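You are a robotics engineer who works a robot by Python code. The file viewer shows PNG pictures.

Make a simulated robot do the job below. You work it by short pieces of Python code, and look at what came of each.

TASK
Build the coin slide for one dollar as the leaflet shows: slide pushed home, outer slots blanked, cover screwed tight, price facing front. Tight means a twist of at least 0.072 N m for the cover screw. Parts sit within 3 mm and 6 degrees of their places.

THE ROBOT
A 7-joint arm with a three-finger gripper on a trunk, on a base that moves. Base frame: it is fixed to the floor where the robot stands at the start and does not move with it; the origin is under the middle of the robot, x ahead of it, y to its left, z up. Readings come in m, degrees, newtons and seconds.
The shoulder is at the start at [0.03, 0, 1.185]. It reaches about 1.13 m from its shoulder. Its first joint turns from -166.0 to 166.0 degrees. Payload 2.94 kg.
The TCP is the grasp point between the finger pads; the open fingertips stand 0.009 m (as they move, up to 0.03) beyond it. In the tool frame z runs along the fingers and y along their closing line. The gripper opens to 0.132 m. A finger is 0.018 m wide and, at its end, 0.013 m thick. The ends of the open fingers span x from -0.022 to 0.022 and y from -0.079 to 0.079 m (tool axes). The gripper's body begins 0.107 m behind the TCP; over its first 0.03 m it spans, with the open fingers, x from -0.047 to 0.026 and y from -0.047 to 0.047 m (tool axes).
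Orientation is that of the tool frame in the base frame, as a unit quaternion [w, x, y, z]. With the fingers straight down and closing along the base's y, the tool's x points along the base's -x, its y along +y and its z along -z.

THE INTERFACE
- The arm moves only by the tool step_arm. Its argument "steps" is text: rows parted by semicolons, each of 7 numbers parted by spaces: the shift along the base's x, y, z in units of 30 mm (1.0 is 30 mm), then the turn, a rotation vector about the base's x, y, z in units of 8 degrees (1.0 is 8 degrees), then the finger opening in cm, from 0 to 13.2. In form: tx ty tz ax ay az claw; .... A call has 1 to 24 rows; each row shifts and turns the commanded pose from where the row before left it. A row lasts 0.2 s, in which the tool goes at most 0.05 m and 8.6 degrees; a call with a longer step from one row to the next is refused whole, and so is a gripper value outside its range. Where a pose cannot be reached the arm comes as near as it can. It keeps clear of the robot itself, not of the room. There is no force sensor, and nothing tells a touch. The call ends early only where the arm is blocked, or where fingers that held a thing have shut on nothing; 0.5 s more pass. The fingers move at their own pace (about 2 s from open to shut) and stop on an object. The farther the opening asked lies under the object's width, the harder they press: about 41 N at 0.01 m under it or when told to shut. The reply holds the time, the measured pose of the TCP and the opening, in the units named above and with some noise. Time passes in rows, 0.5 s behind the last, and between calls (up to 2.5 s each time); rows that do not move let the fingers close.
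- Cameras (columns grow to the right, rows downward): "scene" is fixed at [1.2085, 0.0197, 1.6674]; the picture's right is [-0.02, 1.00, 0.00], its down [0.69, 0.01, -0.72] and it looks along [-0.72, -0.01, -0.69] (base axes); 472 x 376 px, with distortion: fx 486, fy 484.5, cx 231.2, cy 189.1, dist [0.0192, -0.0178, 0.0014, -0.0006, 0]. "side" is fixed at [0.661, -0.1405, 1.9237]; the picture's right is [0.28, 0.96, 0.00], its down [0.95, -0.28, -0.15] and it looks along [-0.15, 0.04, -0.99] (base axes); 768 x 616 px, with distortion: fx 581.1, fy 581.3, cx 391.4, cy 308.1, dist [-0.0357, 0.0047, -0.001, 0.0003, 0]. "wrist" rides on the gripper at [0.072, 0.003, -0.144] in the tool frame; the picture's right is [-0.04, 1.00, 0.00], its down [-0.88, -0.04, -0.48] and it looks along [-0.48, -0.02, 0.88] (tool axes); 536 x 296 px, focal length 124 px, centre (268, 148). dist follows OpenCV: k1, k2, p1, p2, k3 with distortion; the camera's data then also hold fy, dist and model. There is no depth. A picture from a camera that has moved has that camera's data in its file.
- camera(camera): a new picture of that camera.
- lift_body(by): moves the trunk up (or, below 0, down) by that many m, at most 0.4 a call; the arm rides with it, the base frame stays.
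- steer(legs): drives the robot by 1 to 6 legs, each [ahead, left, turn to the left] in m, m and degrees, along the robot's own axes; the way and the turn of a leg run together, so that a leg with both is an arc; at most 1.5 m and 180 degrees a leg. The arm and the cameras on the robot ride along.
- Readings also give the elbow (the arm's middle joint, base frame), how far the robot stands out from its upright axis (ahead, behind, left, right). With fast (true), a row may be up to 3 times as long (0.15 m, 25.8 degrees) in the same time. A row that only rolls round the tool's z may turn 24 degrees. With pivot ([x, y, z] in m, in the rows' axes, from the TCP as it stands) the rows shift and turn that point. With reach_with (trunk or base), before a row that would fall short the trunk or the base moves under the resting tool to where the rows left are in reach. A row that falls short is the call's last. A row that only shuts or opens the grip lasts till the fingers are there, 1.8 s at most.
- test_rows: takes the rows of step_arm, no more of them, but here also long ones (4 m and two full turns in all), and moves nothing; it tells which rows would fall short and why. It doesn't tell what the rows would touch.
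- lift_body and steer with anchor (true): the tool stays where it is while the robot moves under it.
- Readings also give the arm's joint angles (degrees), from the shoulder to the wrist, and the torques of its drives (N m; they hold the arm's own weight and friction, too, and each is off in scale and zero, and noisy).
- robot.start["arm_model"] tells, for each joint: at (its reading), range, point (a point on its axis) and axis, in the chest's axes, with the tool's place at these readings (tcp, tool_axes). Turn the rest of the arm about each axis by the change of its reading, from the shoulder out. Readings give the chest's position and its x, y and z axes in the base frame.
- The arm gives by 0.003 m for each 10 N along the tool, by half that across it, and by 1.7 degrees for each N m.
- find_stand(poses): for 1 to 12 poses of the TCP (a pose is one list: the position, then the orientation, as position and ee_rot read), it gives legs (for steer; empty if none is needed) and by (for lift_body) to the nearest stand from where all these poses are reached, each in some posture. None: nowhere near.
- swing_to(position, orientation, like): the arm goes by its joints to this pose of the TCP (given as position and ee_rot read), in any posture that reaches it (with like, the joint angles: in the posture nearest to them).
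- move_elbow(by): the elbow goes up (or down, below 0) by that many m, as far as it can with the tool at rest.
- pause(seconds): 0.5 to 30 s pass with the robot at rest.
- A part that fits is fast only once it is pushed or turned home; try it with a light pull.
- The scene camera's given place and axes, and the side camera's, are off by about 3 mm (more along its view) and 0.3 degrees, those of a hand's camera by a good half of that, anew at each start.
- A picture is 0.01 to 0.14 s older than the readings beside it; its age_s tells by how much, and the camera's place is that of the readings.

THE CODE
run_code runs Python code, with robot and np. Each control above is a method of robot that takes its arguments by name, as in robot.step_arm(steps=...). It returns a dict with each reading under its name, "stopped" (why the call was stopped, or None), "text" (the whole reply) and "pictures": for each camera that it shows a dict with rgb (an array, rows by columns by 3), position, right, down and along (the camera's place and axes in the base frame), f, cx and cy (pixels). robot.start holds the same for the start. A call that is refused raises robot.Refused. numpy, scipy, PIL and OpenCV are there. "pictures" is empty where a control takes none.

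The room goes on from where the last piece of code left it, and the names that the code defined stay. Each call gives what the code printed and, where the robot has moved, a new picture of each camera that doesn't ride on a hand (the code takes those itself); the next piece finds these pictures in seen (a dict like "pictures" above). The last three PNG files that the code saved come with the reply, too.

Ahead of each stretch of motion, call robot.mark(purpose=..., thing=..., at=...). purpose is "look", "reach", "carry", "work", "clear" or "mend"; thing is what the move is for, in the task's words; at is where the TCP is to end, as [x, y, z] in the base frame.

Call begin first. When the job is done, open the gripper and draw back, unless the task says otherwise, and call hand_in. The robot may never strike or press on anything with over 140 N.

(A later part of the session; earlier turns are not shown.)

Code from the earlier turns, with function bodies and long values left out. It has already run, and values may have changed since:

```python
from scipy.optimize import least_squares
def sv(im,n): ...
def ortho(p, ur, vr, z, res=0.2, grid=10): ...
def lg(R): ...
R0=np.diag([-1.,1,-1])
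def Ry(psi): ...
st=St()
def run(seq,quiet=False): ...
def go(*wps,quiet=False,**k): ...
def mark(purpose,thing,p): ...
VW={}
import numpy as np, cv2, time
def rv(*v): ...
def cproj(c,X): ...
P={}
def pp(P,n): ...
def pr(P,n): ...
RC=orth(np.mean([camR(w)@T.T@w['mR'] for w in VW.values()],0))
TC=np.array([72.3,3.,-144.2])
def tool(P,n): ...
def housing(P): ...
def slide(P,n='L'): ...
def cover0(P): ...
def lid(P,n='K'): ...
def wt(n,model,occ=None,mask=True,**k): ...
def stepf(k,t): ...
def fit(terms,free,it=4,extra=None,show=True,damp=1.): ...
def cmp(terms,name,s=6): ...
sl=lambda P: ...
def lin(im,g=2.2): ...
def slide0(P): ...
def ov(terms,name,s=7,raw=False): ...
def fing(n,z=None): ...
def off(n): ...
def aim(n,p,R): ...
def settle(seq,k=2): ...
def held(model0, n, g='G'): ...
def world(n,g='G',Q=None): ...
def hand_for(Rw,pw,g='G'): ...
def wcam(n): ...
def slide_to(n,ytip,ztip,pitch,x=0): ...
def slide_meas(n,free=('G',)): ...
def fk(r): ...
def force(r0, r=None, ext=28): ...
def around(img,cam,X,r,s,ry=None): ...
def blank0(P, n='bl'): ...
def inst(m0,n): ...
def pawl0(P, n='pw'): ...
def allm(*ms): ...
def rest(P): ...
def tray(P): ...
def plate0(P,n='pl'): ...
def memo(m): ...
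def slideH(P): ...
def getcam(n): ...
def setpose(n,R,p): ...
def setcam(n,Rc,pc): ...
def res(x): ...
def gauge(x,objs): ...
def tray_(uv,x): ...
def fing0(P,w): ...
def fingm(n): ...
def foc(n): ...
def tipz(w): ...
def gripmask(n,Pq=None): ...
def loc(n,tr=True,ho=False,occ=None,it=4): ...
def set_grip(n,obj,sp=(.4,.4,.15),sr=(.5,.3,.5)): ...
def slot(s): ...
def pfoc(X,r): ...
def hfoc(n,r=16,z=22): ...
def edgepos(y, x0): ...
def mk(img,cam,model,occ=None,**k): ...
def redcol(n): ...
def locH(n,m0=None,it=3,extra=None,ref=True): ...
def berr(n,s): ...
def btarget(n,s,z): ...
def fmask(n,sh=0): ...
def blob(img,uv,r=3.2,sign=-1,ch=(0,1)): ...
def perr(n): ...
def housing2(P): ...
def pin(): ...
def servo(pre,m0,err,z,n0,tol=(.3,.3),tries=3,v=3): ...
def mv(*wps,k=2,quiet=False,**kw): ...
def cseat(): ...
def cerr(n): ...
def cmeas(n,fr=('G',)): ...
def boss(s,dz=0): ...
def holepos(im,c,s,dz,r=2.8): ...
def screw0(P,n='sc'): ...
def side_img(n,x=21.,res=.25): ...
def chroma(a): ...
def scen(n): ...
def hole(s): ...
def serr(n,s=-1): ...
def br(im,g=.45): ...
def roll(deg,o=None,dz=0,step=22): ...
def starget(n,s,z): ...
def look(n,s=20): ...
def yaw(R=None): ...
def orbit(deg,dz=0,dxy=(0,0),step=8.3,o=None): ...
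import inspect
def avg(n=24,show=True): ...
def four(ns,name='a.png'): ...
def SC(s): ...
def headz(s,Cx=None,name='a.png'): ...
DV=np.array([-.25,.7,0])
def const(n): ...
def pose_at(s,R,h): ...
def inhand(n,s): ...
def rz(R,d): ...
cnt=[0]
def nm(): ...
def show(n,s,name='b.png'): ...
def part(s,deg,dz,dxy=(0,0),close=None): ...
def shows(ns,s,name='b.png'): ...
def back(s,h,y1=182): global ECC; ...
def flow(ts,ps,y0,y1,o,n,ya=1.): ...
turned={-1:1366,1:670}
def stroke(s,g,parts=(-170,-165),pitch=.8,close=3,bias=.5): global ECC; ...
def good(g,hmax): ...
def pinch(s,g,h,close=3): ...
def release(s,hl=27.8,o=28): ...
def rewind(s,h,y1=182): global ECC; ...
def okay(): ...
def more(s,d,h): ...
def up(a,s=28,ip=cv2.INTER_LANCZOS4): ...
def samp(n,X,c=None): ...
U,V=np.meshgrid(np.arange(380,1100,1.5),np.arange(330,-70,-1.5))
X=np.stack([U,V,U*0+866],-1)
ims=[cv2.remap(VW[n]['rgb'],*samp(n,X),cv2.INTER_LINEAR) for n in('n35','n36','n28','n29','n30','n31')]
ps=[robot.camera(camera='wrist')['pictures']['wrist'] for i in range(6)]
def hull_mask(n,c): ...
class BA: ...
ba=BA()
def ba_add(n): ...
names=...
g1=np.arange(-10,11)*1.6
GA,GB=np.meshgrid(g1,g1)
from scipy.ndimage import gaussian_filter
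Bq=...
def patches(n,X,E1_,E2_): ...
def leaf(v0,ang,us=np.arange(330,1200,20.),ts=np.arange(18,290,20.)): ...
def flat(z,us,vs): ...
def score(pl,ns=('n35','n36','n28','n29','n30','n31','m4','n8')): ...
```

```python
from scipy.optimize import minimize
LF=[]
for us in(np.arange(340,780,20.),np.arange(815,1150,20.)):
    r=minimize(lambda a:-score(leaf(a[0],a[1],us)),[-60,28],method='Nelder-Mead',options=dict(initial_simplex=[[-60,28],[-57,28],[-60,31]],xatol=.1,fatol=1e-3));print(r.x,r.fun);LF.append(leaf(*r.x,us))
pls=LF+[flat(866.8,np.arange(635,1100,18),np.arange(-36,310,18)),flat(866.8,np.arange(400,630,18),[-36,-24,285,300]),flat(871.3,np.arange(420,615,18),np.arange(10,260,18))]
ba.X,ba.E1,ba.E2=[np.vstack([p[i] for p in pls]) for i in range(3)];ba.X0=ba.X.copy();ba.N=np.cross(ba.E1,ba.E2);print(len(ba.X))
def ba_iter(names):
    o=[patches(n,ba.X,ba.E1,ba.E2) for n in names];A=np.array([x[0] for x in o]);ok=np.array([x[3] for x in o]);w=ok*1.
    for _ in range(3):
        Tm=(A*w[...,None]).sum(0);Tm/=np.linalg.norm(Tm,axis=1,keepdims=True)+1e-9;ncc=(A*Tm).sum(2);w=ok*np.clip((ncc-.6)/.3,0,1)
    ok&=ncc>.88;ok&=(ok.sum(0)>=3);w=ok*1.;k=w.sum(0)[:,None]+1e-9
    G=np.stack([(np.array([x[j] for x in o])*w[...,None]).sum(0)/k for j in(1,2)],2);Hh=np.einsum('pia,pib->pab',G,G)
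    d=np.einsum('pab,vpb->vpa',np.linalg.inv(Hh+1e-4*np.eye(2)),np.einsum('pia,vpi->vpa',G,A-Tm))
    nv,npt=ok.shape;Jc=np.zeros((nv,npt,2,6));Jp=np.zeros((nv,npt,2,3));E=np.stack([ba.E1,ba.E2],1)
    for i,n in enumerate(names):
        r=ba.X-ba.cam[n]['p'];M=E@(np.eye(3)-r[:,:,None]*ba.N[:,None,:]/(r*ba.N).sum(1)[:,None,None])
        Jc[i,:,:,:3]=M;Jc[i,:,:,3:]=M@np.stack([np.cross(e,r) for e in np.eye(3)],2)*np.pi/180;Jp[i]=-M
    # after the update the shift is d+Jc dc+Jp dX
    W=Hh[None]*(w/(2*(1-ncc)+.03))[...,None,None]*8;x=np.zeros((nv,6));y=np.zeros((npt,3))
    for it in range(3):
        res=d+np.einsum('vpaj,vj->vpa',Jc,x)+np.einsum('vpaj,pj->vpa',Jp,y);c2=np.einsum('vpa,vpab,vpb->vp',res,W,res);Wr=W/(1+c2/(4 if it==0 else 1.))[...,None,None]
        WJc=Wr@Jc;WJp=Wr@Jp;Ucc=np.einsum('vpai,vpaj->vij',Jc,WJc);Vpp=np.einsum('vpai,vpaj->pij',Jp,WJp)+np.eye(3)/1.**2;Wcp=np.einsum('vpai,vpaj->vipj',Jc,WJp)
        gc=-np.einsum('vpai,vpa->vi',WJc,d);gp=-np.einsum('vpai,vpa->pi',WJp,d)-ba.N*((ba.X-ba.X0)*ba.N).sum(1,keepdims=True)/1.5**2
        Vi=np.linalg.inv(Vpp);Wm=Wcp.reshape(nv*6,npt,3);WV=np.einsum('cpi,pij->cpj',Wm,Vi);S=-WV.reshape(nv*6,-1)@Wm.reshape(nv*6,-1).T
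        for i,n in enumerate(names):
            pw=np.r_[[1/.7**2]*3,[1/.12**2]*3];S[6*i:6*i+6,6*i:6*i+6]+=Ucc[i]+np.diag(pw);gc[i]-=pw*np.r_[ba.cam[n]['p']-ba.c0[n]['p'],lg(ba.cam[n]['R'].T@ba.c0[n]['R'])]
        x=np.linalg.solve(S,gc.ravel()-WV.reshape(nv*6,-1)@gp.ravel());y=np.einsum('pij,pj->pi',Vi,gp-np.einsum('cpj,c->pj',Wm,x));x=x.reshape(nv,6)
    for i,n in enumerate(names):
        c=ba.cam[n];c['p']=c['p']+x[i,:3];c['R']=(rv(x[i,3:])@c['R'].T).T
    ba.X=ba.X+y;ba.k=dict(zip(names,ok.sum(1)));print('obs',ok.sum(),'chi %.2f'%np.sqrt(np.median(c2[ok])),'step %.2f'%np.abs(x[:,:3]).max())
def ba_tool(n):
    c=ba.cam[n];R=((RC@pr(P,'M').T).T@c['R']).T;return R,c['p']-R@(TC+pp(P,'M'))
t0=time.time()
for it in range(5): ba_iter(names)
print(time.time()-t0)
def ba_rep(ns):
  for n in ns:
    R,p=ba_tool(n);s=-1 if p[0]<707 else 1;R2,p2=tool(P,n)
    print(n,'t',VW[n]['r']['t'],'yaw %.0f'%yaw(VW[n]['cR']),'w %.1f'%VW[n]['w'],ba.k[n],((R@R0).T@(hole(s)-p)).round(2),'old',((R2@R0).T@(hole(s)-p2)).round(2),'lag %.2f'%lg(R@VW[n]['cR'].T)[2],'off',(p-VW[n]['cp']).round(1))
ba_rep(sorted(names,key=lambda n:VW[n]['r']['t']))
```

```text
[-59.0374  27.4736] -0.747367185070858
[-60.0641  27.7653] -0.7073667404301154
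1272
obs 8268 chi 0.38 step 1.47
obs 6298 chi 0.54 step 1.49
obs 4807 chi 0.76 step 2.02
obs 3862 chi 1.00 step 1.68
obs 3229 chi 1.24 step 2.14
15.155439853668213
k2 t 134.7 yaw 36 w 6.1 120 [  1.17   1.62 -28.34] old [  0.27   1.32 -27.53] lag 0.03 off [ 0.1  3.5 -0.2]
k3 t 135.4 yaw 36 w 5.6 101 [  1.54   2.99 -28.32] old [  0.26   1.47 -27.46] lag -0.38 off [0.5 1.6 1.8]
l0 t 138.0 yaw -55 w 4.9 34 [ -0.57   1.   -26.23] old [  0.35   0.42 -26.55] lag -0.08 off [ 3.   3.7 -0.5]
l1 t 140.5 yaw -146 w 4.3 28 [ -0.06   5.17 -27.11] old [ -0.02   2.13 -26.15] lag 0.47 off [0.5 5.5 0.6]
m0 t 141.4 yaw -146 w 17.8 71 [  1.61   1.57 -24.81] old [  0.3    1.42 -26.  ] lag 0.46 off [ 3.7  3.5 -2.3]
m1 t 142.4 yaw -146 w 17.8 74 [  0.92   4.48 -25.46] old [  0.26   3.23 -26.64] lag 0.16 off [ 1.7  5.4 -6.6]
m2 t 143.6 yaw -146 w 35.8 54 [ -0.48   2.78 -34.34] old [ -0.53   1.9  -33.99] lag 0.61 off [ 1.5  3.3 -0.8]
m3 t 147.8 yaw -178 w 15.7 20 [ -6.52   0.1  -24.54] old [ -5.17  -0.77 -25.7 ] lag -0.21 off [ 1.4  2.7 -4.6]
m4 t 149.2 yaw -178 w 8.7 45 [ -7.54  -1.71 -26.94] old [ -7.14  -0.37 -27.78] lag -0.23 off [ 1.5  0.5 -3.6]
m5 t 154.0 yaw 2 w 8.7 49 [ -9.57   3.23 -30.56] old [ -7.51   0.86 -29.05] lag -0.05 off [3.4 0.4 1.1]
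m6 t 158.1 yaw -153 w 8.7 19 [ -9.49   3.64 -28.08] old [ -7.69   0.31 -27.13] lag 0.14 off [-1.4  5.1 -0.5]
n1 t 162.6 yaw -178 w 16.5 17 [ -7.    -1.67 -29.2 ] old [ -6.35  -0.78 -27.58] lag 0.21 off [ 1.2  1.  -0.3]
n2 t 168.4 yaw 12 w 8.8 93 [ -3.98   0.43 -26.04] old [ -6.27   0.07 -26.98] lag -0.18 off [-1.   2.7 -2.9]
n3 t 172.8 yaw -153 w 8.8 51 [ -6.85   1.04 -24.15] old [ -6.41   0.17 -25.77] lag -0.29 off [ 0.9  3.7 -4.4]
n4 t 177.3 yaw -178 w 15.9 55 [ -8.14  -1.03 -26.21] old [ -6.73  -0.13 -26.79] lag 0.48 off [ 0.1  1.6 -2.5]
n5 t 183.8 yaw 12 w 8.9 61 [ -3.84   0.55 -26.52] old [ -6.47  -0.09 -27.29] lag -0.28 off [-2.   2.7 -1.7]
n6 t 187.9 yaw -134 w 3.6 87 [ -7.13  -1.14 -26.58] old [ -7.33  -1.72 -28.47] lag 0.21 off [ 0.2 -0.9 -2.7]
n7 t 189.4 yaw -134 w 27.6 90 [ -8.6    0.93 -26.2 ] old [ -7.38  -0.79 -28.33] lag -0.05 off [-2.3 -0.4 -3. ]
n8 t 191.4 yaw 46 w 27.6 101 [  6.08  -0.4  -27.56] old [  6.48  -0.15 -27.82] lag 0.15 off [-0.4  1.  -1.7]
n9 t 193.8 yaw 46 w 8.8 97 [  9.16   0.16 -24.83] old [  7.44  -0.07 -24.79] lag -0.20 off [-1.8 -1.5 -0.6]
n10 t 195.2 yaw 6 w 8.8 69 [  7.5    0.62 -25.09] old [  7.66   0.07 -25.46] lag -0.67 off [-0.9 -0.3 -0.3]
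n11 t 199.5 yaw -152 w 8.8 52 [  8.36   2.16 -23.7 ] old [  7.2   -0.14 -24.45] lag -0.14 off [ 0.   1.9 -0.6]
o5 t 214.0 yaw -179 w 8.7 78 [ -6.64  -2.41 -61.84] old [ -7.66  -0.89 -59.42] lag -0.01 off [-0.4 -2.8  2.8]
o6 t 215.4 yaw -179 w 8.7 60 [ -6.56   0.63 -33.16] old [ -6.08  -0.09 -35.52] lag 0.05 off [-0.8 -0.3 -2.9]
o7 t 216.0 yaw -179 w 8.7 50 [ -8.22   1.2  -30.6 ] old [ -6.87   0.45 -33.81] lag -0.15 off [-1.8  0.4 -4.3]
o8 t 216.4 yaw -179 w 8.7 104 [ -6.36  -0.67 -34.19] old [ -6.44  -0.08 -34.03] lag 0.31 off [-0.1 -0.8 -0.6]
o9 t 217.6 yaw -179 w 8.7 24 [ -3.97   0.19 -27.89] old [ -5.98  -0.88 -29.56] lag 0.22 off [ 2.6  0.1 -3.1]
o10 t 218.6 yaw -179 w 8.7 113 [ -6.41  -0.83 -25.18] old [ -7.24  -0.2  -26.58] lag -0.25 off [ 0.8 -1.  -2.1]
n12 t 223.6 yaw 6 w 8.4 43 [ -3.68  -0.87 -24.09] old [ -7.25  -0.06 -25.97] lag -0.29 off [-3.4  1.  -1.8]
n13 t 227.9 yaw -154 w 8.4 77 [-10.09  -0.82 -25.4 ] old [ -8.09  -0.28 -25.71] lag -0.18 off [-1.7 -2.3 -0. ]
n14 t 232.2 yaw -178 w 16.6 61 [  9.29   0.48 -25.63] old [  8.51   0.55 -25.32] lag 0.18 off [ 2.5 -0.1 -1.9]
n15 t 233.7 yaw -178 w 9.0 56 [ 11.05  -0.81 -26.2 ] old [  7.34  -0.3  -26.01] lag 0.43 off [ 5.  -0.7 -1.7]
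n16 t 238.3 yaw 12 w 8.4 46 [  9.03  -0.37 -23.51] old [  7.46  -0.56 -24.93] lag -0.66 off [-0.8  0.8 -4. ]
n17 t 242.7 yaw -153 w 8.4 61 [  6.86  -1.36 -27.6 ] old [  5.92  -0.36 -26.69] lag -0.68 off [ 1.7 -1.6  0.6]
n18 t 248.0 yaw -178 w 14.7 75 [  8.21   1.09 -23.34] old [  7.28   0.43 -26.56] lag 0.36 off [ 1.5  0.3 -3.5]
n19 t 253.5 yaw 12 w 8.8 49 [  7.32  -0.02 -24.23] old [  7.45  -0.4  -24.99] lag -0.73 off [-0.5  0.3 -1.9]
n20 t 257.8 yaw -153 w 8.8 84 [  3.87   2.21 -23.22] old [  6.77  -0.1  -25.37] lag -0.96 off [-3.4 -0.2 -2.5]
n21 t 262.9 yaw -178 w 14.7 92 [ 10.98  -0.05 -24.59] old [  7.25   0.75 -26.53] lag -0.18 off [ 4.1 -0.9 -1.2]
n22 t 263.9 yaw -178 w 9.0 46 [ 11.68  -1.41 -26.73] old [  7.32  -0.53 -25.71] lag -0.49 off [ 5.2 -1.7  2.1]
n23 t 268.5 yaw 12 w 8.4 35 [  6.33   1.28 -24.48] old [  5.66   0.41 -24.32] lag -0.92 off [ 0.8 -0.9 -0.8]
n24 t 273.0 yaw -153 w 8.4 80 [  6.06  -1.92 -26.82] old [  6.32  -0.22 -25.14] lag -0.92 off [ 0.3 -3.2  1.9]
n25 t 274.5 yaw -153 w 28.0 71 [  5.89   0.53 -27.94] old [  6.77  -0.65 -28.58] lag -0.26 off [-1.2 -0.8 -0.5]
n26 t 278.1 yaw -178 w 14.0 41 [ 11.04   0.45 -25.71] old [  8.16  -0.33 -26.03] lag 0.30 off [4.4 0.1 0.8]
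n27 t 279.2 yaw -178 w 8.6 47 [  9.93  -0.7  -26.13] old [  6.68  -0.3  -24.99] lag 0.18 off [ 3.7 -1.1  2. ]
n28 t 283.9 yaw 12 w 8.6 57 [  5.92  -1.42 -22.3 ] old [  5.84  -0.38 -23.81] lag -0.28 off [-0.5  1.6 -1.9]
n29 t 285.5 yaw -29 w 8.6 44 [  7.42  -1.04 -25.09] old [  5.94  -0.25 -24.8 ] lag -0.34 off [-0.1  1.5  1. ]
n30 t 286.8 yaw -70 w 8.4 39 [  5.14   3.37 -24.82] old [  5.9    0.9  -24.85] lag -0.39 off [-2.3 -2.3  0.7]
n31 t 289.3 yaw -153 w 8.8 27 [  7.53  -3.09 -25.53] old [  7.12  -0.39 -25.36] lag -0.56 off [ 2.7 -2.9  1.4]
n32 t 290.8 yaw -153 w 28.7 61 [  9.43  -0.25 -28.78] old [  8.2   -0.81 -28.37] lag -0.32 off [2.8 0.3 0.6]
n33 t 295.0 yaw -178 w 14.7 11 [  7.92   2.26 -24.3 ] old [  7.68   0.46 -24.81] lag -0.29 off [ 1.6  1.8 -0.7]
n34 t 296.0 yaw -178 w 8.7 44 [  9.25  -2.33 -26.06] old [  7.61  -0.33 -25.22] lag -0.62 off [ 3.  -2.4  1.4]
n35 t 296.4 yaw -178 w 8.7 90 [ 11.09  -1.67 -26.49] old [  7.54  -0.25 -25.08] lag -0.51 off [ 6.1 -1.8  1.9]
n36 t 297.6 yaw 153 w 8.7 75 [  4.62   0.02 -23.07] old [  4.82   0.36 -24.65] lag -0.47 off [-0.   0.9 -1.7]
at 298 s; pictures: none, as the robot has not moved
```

```python
src=inspect.getsource(ba_iter).replace("nv,npt=ok.shape;","d=-d;nv,npt=ok.shape;");exec(src)
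for n in names: ba.cam[n]=dict(ba.c0[n])
ba.X=ba.X0.copy()
for it in range(7): ba_iter(names)
ba_rep(sorted(names,key=lambda n:VW[n]['r']['t']))
```

```text
obs 8268 chi 0.38 step 1.47
obs 9773 chi 0.34 step 1.11
obs 10252 chi 0.33 step 1.03
obs 10429 chi 0.32 step 0.37
obs 10497 chi 0.32 step 0.24
obs 10507 chi 0.31 step 0.13
obs 10512 chi 0.31 step 0.06
k2 t 134.7 yaw 36 w 6.1 313 [ -1.63   1.12 -27.1 ] old [  0.27   1.32 -27.53] lag 0.15 off [ 2.   5.3 -1.4]
k3 t 135.4 yaw 36 w 5.6 316 [ -1.66   1.18 -27.07] old [  0.26   1.47 -27.46] lag 0.18 off [2.  4.8 0.5]
l0 t 138.0 yaw -55 w 4.9 137 [ -0.57   0.29 -26.95] old [  0.35   0.42 -26.55] lag 1.02 off [3.7 4.1 0.2]
l1 t 140.5 yaw -146 w 4.3 200 [  0.67   1.95 -26.47] old [ -0.02   2.13 -26.15] lag 0.72 off [ 2.7  3.5 -0.1]
m0 t 141.4 yaw -146 w 17.8 198 [  0.64   1.86 -26.47] old [  0.3    1.42 -26.  ] lag -0.16 off [ 2.8  3.4 -0.7]
m1 t 142.4 yaw -146 w 17.8 196 [  0.6    3.66 -27.03] old [  0.26   3.23 -26.64] lag -0.17 off [ 1.8  4.7 -5.1]
m2 t 143.6 yaw -146 w 35.8 205 [ -0.21   2.39 -34.16] old [ -0.53   1.9  -33.99] lag -0.19 off [ 1.7  3.4 -1. ]
m3 t 147.8 yaw -178 w 15.7 142 [ -6.03   0.47 -26.54] old [ -5.17  -0.77 -25.7 ] lag -1.17 off [ 1.9  3.3 -2.6]
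m4 t 149.2 yaw -178 w 8.7 145 [ -7.19   0.65 -28.13] old [ -7.14  -0.37 -27.78] lag -0.32 off [ 1.7  2.9 -2.5]
m5 t 154.0 yaw 2 w 8.7 167 [ -8.97  -0.89 -27.52] old [ -7.51   0.86 -29.05] lag 0.83 off [ 2.7  4.5 -1.9]
m6 t 158.1 yaw -153 w 8.7 186 [ -6.85   0.19 -27.02] old [ -7.69   0.31 -27.13] lag 0.54 off [ 2.2  3.3 -1.6]
n1 t 162.6 yaw -178 w 16.5 147 [ -6.31   0.2  -27.42] old [ -6.35  -0.78 -27.58] lag -0.02 off [ 1.7  3.  -2.1]
n2 t 168.4 yaw 12 w 8.8 184 [ -8.02  -0.69 -26.77] old [ -6.27   0.07 -26.98] lag -0.28 off [ 2.4  4.6 -2.1]
n3 t 172.8 yaw -153 w 8.8 183 [ -5.87   0.16 -26.51] old [ -6.41   0.17 -25.77] lag 0.47 off [ 2.2  3.3 -2. ]
n4 t 177.3 yaw -178 w 15.9 146 [ -6.88   0.81 -27.03] old [ -6.73  -0.13 -26.79] lag -0.44 off [ 1.1  3.6 -1.8]
n5 t 183.8 yaw 12 w 8.9 186 [ -8.36  -0.7  -26.84] old [ -6.47  -0.09 -27.29] lag -0.28 off [ 2.1  4.7 -1.3]
n6 t 187.9 yaw -134 w 3.6 206 [ -6.85  -1.42 -28.64] old [ -7.33  -1.72 -28.47] lag -0.36 off [ 0.5 -0.6 -0.6]
n7 t 189.4 yaw -134 w 27.6 210 [ -6.83  -0.56 -28.51] old [ -7.38  -0.79 -28.33] lag -0.36 off [-0.2 -0.  -0.7]
n8 t 191.4 yaw 46 w 27.6 299 [  5.6    0.08 -28.26] old [  6.48  -0.15 -27.82] lag -0.97 off [ 0.3  1.  -1. ]
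n9 t 193.8 yaw 46 w 8.8 295 [  5.57  -0.19 -24.83] old [  7.44  -0.07 -24.79] lag -0.13 off [ 0.3  1.2 -0.6]
n10 t 195.2 yaw 6 w 8.8 180 [  5.56  -0.88 -24.92] old [  7.66   0.07 -25.46] lag 0.34 off [ 0.9  1.2 -0.4]
n11 t 199.5 yaw -152 w 8.8 185 [  7.58   0.22 -24.93] old [  7.2   -0.14 -24.45] lag -0.04 off [ 0.3 -0.   0.6]
o5 t 214.0 yaw -179 w 8.7 233 [ -8.94   0.   -58.56] old [ -7.66  -0.89 -59.42] lag -0.44 off [-2.4 -0.4 -0.5]
o6 t 215.4 yaw -179 w 8.7 219 [ -7.23   0.37 -35.76] old [ -6.08  -0.09 -35.52] lag -0.47 off [-1.5 -0.6 -0.3]
o7 t 216.0 yaw -179 w 8.7 219 [ -7.79   0.86 -34.32] old [ -6.87   0.45 -33.81] lag -0.47 off [-1.5  0.1 -0.6]
o8 t 216.4 yaw -179 w 8.7 218 [ -7.72   0.6  -34.13] old [ -6.44  -0.08 -34.03] lag -0.47 off [-1.4  0.4 -0.7]
o9 t 217.6 yaw -179 w 8.7 212 [ -7.54  -0.25 -29.78] old [ -5.98  -0.88 -29.56] lag -0.48 off [-0.8 -0.2 -1.2]
o10 t 218.6 yaw -179 w 8.7 207 [ -8.48   0.42 -26.72] old [ -7.24  -0.2  -26.58] lag -0.47 off [-1.3  0.2 -0.6]
n12 t 223.6 yaw 6 w 8.4 134 [ -8.05  -0.59 -26.28] old [ -7.25  -0.06 -25.97] lag -0.28 off [0.6 1.1 0.4]
n13 t 227.9 yaw -154 w 8.4 209 [ -8.24   0.51 -25.89] old [ -8.09  -0.28 -25.71] lag 0.38 off [-0.8 -0.2  0.4]
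n14 t 232.2 yaw -178 w 16.6 206 [  6.82   0.84 -25.86] old [  8.51   0.55 -25.32] lag -0.57 off [ 0.1  0.1 -1.7]
n15 t 233.7 yaw -178 w 9.0 208 [  5.66   0.4  -25.93] old [  7.34  -0.3  -26.01] lag -0.45 off [-0.2  0.1 -2.1]
n16 t 238.3 yaw 12 w 8.4 137 [  6.21  -0.77 -25.65] old [  7.46  -0.56 -24.93] lag -0.06 off [ 1.6  1.6 -1.9]
n17 t 242.7 yaw -153 w 8.4 212 [  5.97   0.51 -25.86] old [  5.92  -0.36 -26.69] lag 0.31 off [ 0.2 -0.1 -1.2]
n18 t 248.0 yaw -178 w 14.7 207 [  5.91   1.06 -26.81] old [  7.28   0.43 -26.56] lag -0.32 off [-0.8  0.1 -0.1]
n19 t 253.5 yaw 12 w 8.8 143 [  6.47  -0.73 -25.69] old [  7.45  -0.4  -24.99] lag -0.27 off [ 0.2  0.9 -0.4]
n20 t 257.8 yaw -153 w 8.8 219 [  6.25   0.5  -25.58] old [  6.77  -0.1  -25.37] lag -0.48 off [-0.7 -0.7 -0.1]
n21 t 262.9 yaw -178 w 14.7 209 [  5.74   1.44 -26.64] old [  7.25   0.75 -26.53] lag -0.33 off [-1.   0.4  0.8]
n22 t 263.9 yaw -178 w 9.0 208 [  5.82   0.45 -25.37] old [  7.32  -0.53 -25.71] lag -0.37 off [-0.5  0.1  0.7]
n23 t 268.5 yaw 12 w 8.4 143 [  6.27  -0.72 -24.99] old [  5.66   0.41 -24.32] lag 0.36 off [ 0.5  0.9 -0.2]
n24 t 273.0 yaw -153 w 8.4 210 [  6.07   0.5  -24.85] old [  6.32  -0.22 -25.14] lag -0.51 off [-0.8 -0.9 -0. ]
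n25 t 274.5 yaw -153 w 28.0 210 [  6.02   0.08 -28.45] old [  6.77  -0.65 -28.58] lag -0.66 off [-0.8 -1.2 -0. ]
n26 t 278.1 yaw -178 w 14.0 209 [  5.64   0.47 -25.46] old [  8.16  -0.33 -26.03] lag -0.53 off [-0.8 -0.2  0.5]
n27 t 279.2 yaw -178 w 8.6 209 [  5.19   0.44 -24.79] old [  6.68  -0.3  -24.99] lag -0.53 off [-0.8 -0.2  0.6]
n28 t 283.9 yaw 12 w 8.6 141 [  5.36  -0.69 -24.6 ] old [  5.84  -0.38 -23.81] lag -0.32 off [0.3 1.  0.4]
n29 t 285.5 yaw -29 w 8.6 143 [  5.53  -0.47 -24.79] old [  5.94  -0.25 -24.8 ] lag -0.70 off [1.3 0.1 0.7]
n30 t 286.8 yaw -70 w 8.4 136 [  5.39  -0.43 -24.9 ] old [  5.9    0.9  -24.85] lag 0.39 off [ 1.1 -0.8  0.8]
n31 t 289.3 yaw -153 w 8.8 216 [  6.45   0.5  -24.77] old [  7.12  -0.39 -25.36] lag -0.50 off [ 0.2 -0.4  0.7]
n32 t 290.8 yaw -153 w 28.7 211 [  7.29   0.02 -28.15] old [  8.2   -0.81 -28.37] lag -0.84 off [ 1.  -0.5 -0.1]
n33 t 295.0 yaw -178 w 14.7 208 [  6.47   0.23 -25.61] old [  7.68   0.46 -24.81] lag -0.50 off [ 0.2 -0.2  0.6]
n34 t 296.0 yaw -178 w 8.7 208 [  6.17   0.43 -25.09] old [  7.61  -0.33 -25.22] lag -0.56 off [-0.1  0.2  0.4]
n35 t 296.4 yaw -178 w 8.7 208 [  6.16   0.42 -25.06] old [  7.54  -0.25 -25.08] lag -0.56 off [1.4 0.2 0.4]
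n36 t 297.6 yaw 153 w 8.7 234 [  4.4    0.2  -25.18] old [  4.82   0.36 -24.65] lag 0.68 off [-0.1  1.3  0.5]
at 298 s; pictures: none, as the robot has not moved
```

```python
def solve_gauge():
    global DL
    DL={}
    for s,groups in((-1,[['m4','m5','m6'],['n2','n3']]),(1,[['o10','n12','n13'],['n15','n16','n17'],['n19','n20'],['n22','n23','n24']])):
        def f(a):
            out=[]
            for gi,gp in enumerate(groups):
                for n in gp:
                    R,p=ba_tool(n);out+=list(((R@R0).T@(hole(s)+[a[0],a[1],0]-p))[:2]-[a[3+gi],a[2]])
            return out
        r=least_squares(f,np.zeros(3+len(groups)));DL[s]=np.r_[r.x[:2],0];print(s,r.x.round(2),'rms %.2f'%np.std(r.fun))
solve_gauge()
def gb(n,s,pr_=True):
    R,p=ba_tool(n);g=(R@R0).T@(hole(s)+DL[s]-p);c=p-DL[s]-VW[n]['cp']
    if pr_: print(n,'yaw %.0f'%yaw(VW[n]['cR']),'w %.1f'%VW[n]['w'],'screw in hand',g.round(2),'off',c.round(2))
    return g
for n in('n4','n5','n9','n10','n11'):gb(n,-1)
for n in('n27','n28','n29','n30','n31','n34','n35','n36'):gb(n,1)
def locB(s=None):
    n=nm();locH(n,it=2);ba_add(n);names.append(n)
    import io,contextlib
    with contextlib.redirect_stdout(io.StringIO()):
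        for it in range(4): ba_iter(names)
        solve_gauge()
    return (n,gb(n,s)) if s else n
ECC=np.array([6.4,-.15,0])+DV;d=-(st.R@R0)[:2,0]*1.5
seq=orbit(-41,-.6,d);mark('work','cover screw',seq[-1][0]);run(seq);turned[1]+=41
na,g=locB(1);rA=st.r;print(force(back.free));show(na,1)
```

```text
-1 [ 0.87  0.79 -0.12 -8.05 -7.01] rms 0.03
1 [-0.3   0.54 -0.12 -8.23  5.99  6.28  6.09] rms 0.03
n4 yaw -178 w 15.9 screw in hand [ -7.78   0.04 -27.03] off [ 0.22  2.8  -1.79]
n5 yaw 12 w 8.9 screw in hand [ -7.35  -0.1  -26.84] off [ 1.22  3.91 -1.35]
n9 yaw 46 w 8.8 screw in hand [  6.75  -0.26 -24.84] off [-0.57  0.42 -0.6 ]
n10 yaw 6 w 8.8 screw in hand [  6.52  -0.18 -24.92] off [ 0.03  0.41 -0.42]
n11 yaw -152 w 8.8 screw in hand [  6.44  -0.07 -24.93] off [-0.6  -0.83  0.6 ]
n27 yaw -178 w 8.6 screw in hand [  5.48  -0.11 -24.79] off [-0.52 -0.76  0.61]
n28 yaw 12 w 8.6 screw in hand [  5.18  -0.1  -24.6 ] off [0.58 0.47 0.38]
n29 yaw -29 w 8.6 screw in hand [  5.01  -0.14 -24.79] off [ 1.55 -0.44  0.7 ]
n30 yaw -70 w 8.4 screw in hand [  4.78  -0.52 -24.9 ] off [ 1.37 -1.38  0.79]
n31 yaw -153 w 8.8 screw in hand [  6.47  -0.12 -24.77] off [ 0.51 -0.91  0.66]
n34 yaw -178 w 8.7 screw in hand [  6.45  -0.12 -25.09] off [ 0.23 -0.32  0.39]
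n35 yaw -178 w 8.7 screw in hand [  6.44  -0.13 -25.06] off [ 1.72 -0.33  0.36]
n36 yaw 153 w 8.7 screw in hand [  4.9   -0.15 -25.19] off [0.17 0.77 0.47]
t 299.0 cmd [753.2   61.47 948.17] meas-cmd [ 0.41 -0.65  0.73] rot [ 0.15  0.06 -0.21] w 8.5 stop None tq [-0.83, -31.96, -24.01, -11.3, -0.58, 0.04, -0.36]
rms [11.4, 12.2] last step 0.18 1s
n37 yaw 112 w 8.5 screw in hand [  7.2   -0.6  -24.91] off [-0.42  0.04  0.78]
[2.  1.7 0.3]
at 299 s; pictures: scene, side, b.png
```

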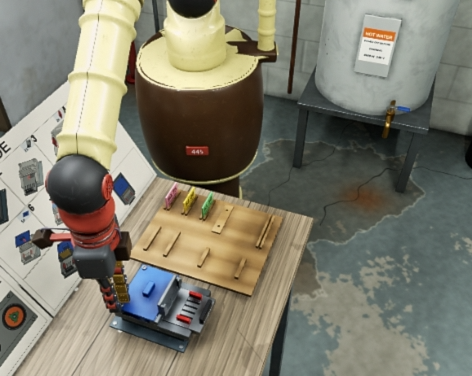

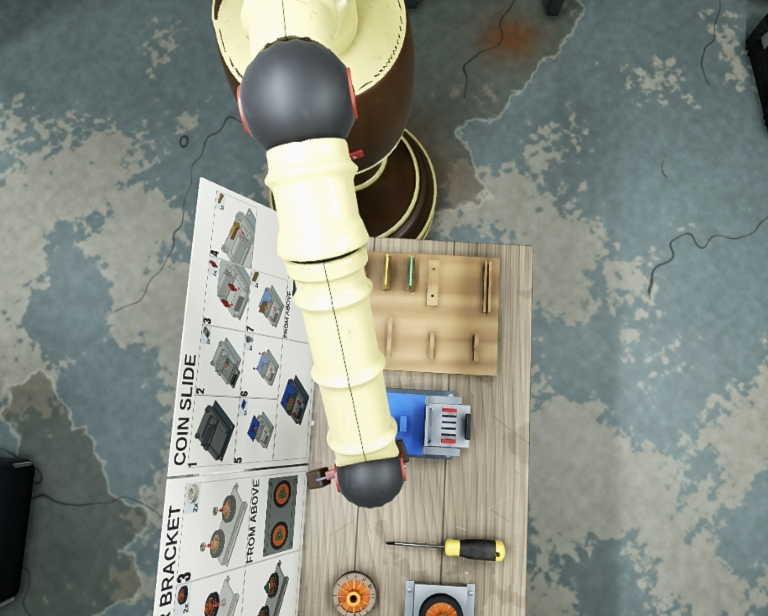

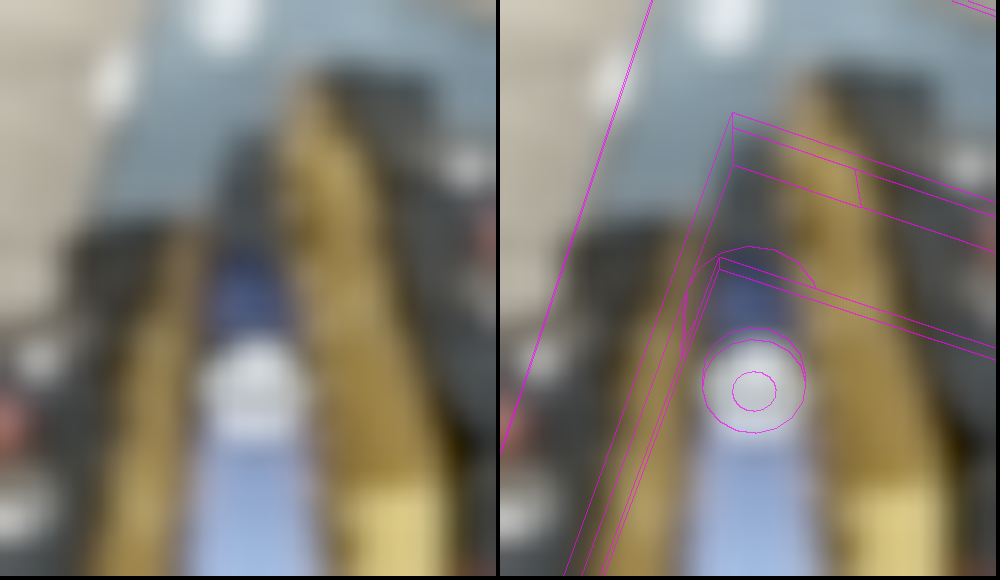

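```python
p0=st.p.copy();mark('work','cover screw',p0)
go((p0+[0,0,6],None,None,3));nb,g2=locB(1);print(force(rA),force(back.free))
if abs(st.r['gripper_width']-.0085)<.0006 and g2[2]-g[2]>-.5 and abs(g2[0]-g[0])<.4:
    go((p0+[0,0,12.5],None,None,3.3));nc,g3=locB(1);print(force(rA),force(back.free))
```

```text
t 299.6 cmd [753.2   61.47 954.17] meas-cmd [ 0.51 -0.62 -5.27] rot [ 0.04  0.36 -0.37] w 8.5 stop None tq [-0.93, -39.62, -30.67, -14.33, -0.69, 0.51, -0.3]
rms [13.1, 12.7] last step 0.19 1s
n38 yaw 112 w 8.5 screw in hand [  7.23  -0.58 -24.94] off [-0.38  0.07 -5.18]
[  1.4   0.7 -11.4] [  3.5   2.4 -11.1]
t 300.2 cmd [753.2   61.47 960.67] meas-cmd [  0.51  -0.62 -11.67] rot [-0.17  0.46 -0.45] w 8.5 stop None tq [-1.78, -47.15, -35.15, -17.65, -0.53, 1.13, -0.39]
rms [10.6, 12.2] last step 0.27 1s
n39 yaw 112 w 8.5 screw in hand [  7.27  -0.6  -24.97] off [ -0.36   0.06 -11.64]
[  3.5   0.4 -21.9] [  5.6   2.1 -21.6]
at 300 s; pictures: scene, side
```

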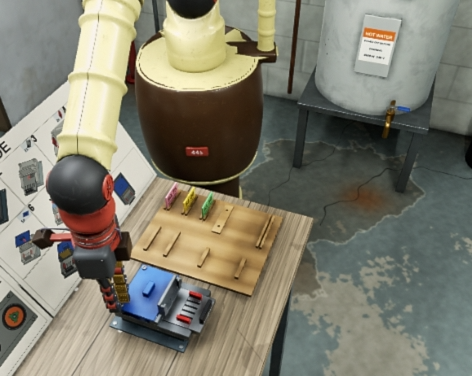

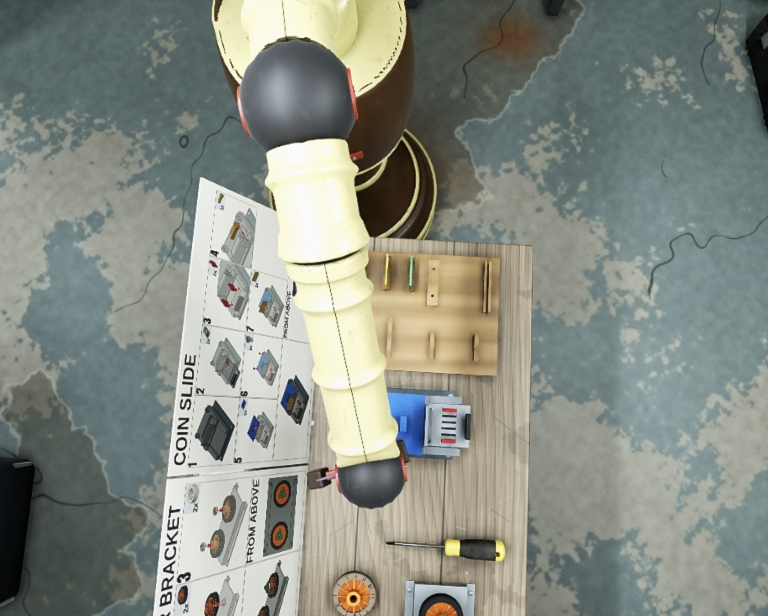

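```python
R=st.R.copy();mark('clear','cover screw',p0+[0,0,1.5])
run([(p0+[0,0,7],R,0),(p0+[0,0,2],R,0),(p0+[0,0,2],R,16)],quiet=True)
OFF=np.array([-.7,-.1,-.2]);GP=np.array([6.6,-.12,0]);ECC=GP+DV;P['zA']=4.7;P['zB']=4.3
p0=st.p.copy();p1=pose_at(-1,Ry(182),26.3);mark('reach','cover screw',p1)
seq=flow([0,.17,.5,.75,1],[p0,p0+[-2,0,9],(p0+p1)/2+[-8,0,15],p1+[0,0,8],p1],yaw(),182,16,12,.8)
run(settle(seq,1));back.free=st.r
n,g=locB(-1);show(n,-1);C14=headz(1)
```

```text
t 304.2 cmd [671.53  69.79 950.49] meas-cmd [ 1.64 -0.23  1.31] rot [ 0.23  0.04 -0.52] w 16.5 stop None tq [-1.43, -28.88, -24.1, -11.3, -0.31, -0.64, -0.4]
rms [14.8, 10.4] last step 0.29 1s
n40 yaw -178 w 16.5 screw in hand [  7.14  -0.01 -27.46] off [ 0.11 -0.84  0.96]
head uv [120.17 303.36] hole uv [121.03 305.02] model [120.89 305.11] px/mm [-0.089 -0.314] height 5.77 (by hole 5.60)
at 304 s; pictures: scene, side, b.png, a.png
```

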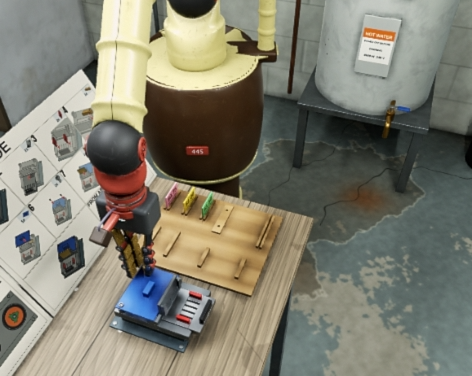

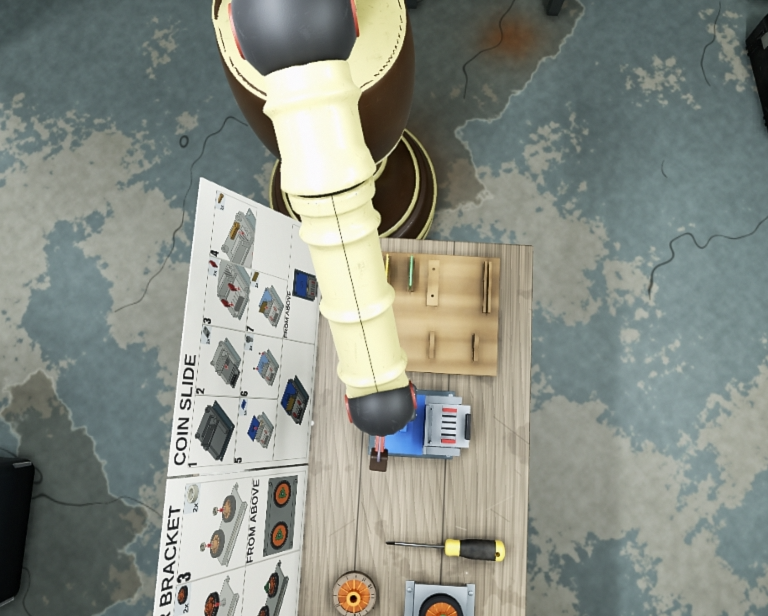

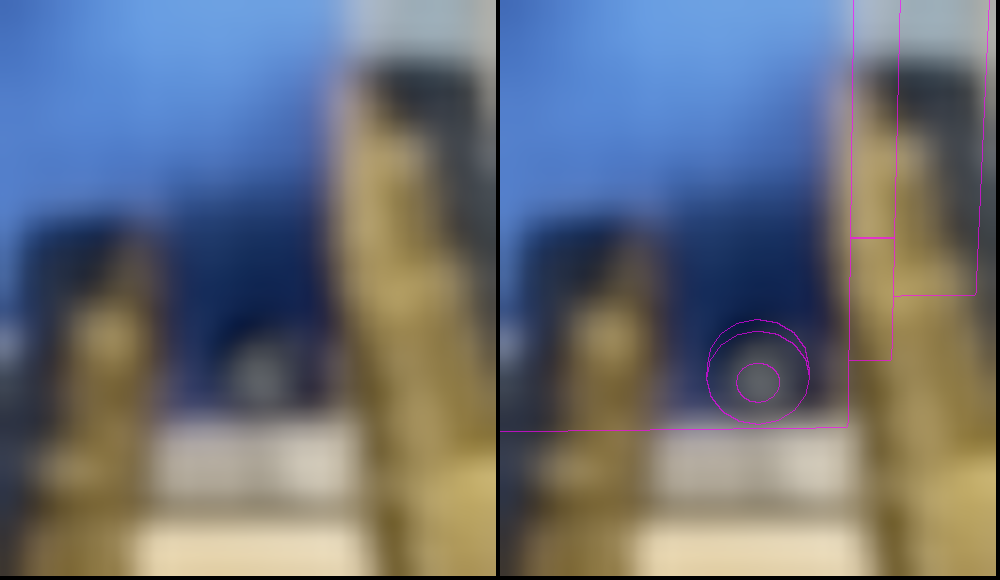

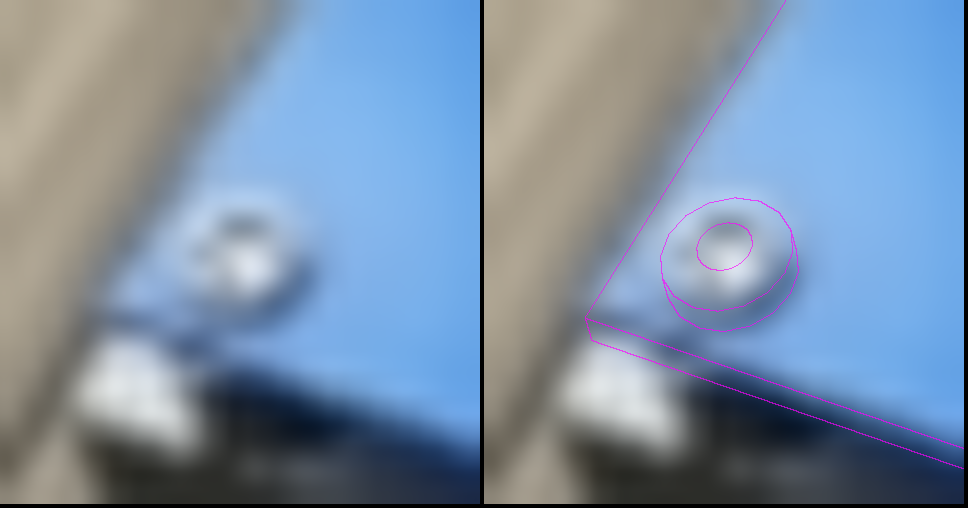

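```python
R=st.R.copy();p1=st.p+[-.3,0,-1.7];mark('work','cover screw',p1)
run([(p1,R,st.o),(p1,R,0)]);n,g=locB(-1);print(force(back.free))
def moreB(s,d,h,x):
    global ECC
    ECC=np.array([x,-.12,0])+DV;e=pose_at(s,st.R,h)-st.p;seq=orbit(d,e[2],e[:2]);mark('work','cover screw',seq[-1][0]);run(seq);turned[s]-=d
    n,g=locB(s);print(force(back.free),turned);return g
OFF=np.array([-.2,0,0.])
if okay() and 5.5<g[0]<7.7 and -g[2]<25.9:
    g1=moreB(-1,-124,-g[2]-.7,6.5)
```

```text
t 305.5 cmd [671.23  69.79 948.79] meas-cmd [ 0.91 -0.91  1.31] rot [-0.16 -0.38 -0.52] w 8.8 stop None tq [-2.31, -29.1, -24.42, -11.81, 0.22, -0.57, -0.35]
rms [14.0, 8.5] last step 0.29 1s
n41 yaw -178 w 8.8 screw in hand [  6.35  -0.16 -24.84] off [-0.48 -0.81  0.07]
[ 0.8 -2.  -0.9]
t 308.9 cmd [661.88  63.28 948.13] meas-cmd [-0.26 -0.08  0.17] rot [ 0.27  0.21 -0.37] w 8.8 stop None tq [-0.04, -30.3, -25.41, -12.17, -0.49, -1.26, -0.31]
rms [9.7, 12.0] last step 0.24 1s
n42 yaw 58 w 8.8 screw in hand [  6.53  -0.35 -24.41] off [-1.08  0.05  0.24]
[-2.3  0.6 -0.6] {-1: 1490, 1: 1745}
at 309 s; pictures: scene, side
```

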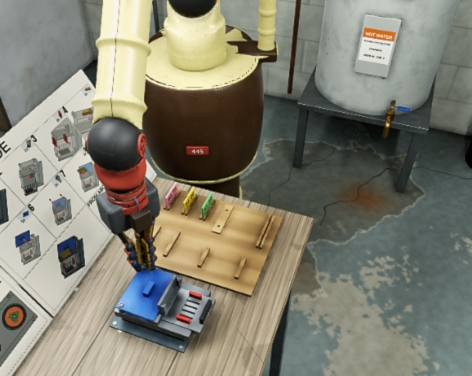

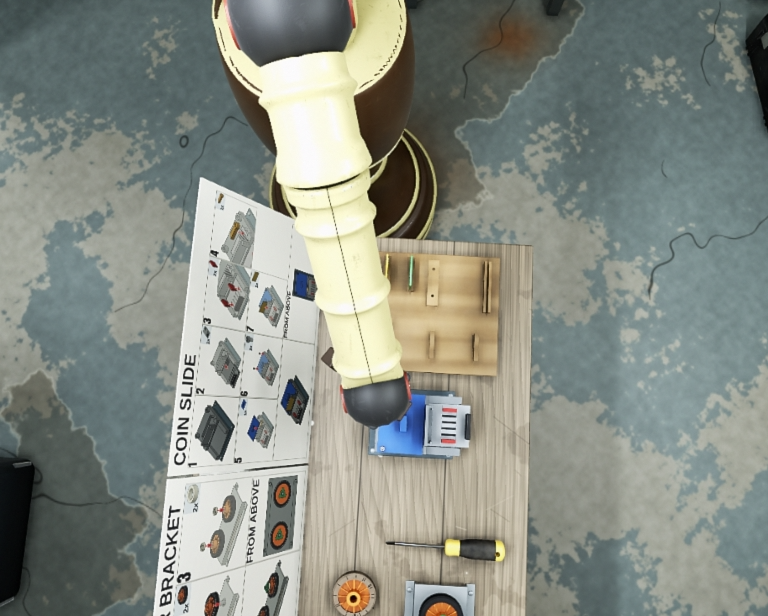

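```python
g2=moreB(-1,-83,24.8,7.4);show(names[-1],-1)
```

```text
t 311.2 cmd [657.98  71.38 948.79] meas-cmd [-0.23  0.21 -0.09] rot [ 0.34 -0.13 -0.21] w 8.8 stop None tq [0.65, -29.82, -24.09, -10.98, -0.58, -0.16, -0.49]
rms [14.7, 7.6] last step 0.48 1s
n43 yaw -25 w 8.8 screw in hand [  5.7   -0.17 -24.93] off [ 1.36 -0.12  0.13]
[ 1.1  2.  -1.7] {-1: 1573, 1: 1745}
at 311 s; pictures: scene, side, b.png
```

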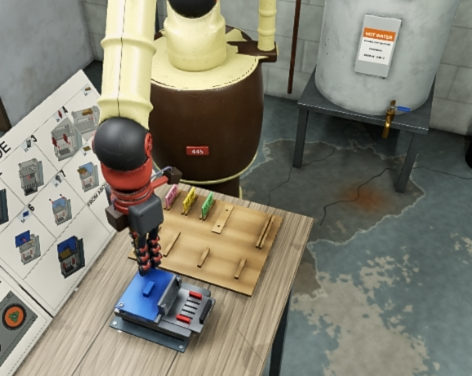

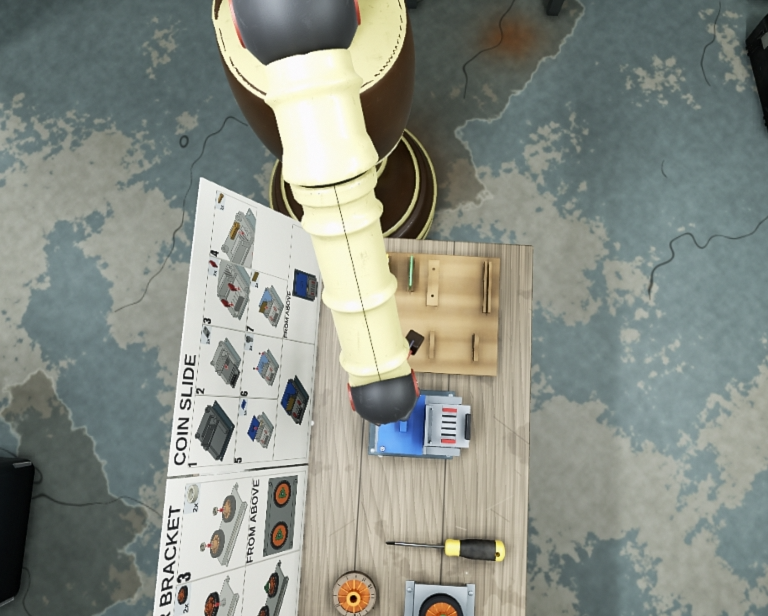

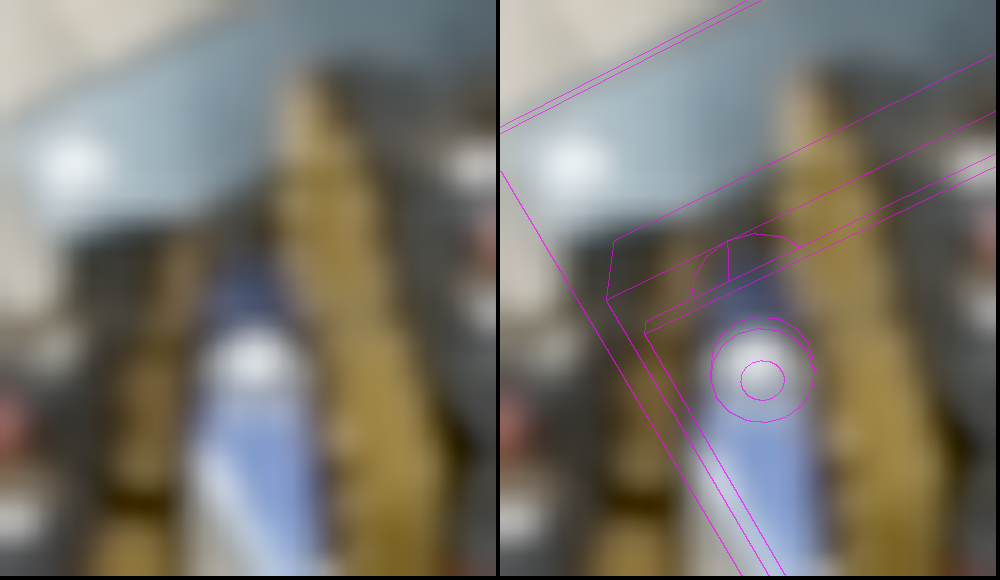

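```python
g3=moreB(-1,-49,25.9,7.6);show(names[-1],-1)
```

```text
t 312.8 cmd [662.12  75.79 949.89] meas-cmd [ 1.17 -0.36 -0.99] rot [ 0.1  -0.31 -0.36] w 8.5 stop None tq [-1.18, -31.08, -26.55, -12.82, -0.41, -0.48, -0.36]
rms [10.6, 11.1] last step 0.14 1s
n44 yaw -74 w 8.5 screw in hand [  5.56  -0.24 -25.27] off [ 0.95 -1.61 -0.61]
[ 0.4  0.6 -4.5] {-1: 1622, 1: 1745}
at 313 s; pictures: scene, side, b.png
```

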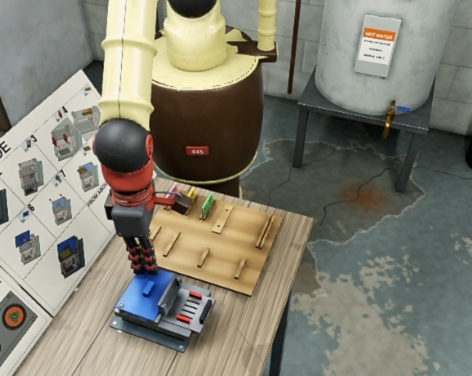

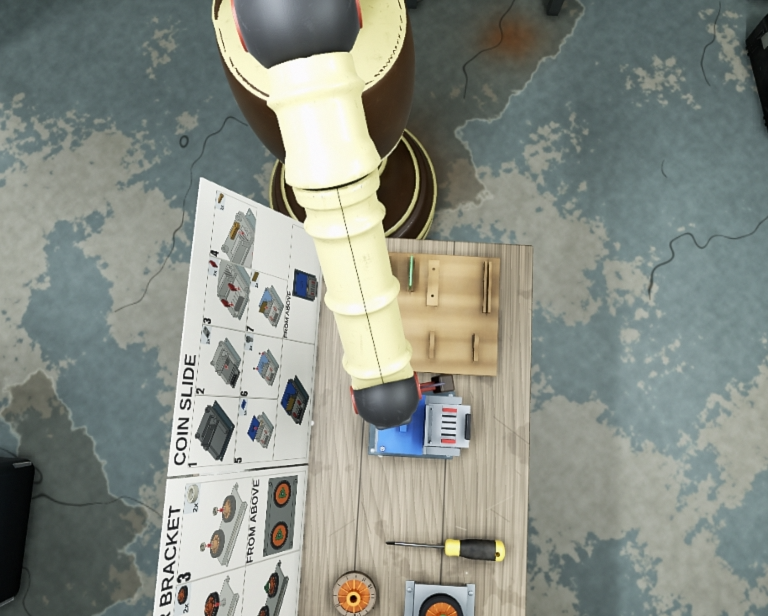

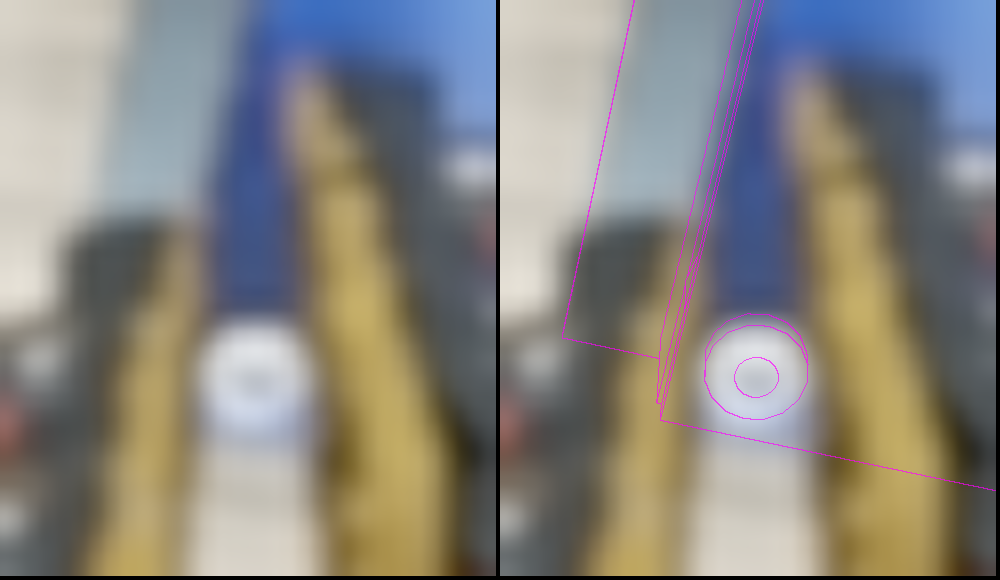

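```python
ECC=np.array([6.6,-.15,0])+DV;d=-(st.R@R0)[:2,0]*1.5
seq=orbit(-33,-.9,d);mark('work','cover screw',seq[-1][0]);run(seq);turned[-1]+=33
na,g=locB(-1);print(force(back.free));show(na,-1)
```

```text
t 313.9 cmd [665.31  77.51 948.99] meas-cmd [ 1.54 -1.37  0.61] rot [ 0.33 -0.16 -0.21] w 8.8 stop None tq [-1.59, -31.85, -25.82, -12.47, 0.04, -0.09, -0.21]
rms [13.1, 12.4] last step 0.32 1s
n45 yaw -107 w 8.8 screw in hand [  7.5   -0.22 -25.59] off [ 1.46 -1.67  0.64]
[ 2.2 -0.7 -5.3]
at 314 s; pictures: scene, side, b.png
```

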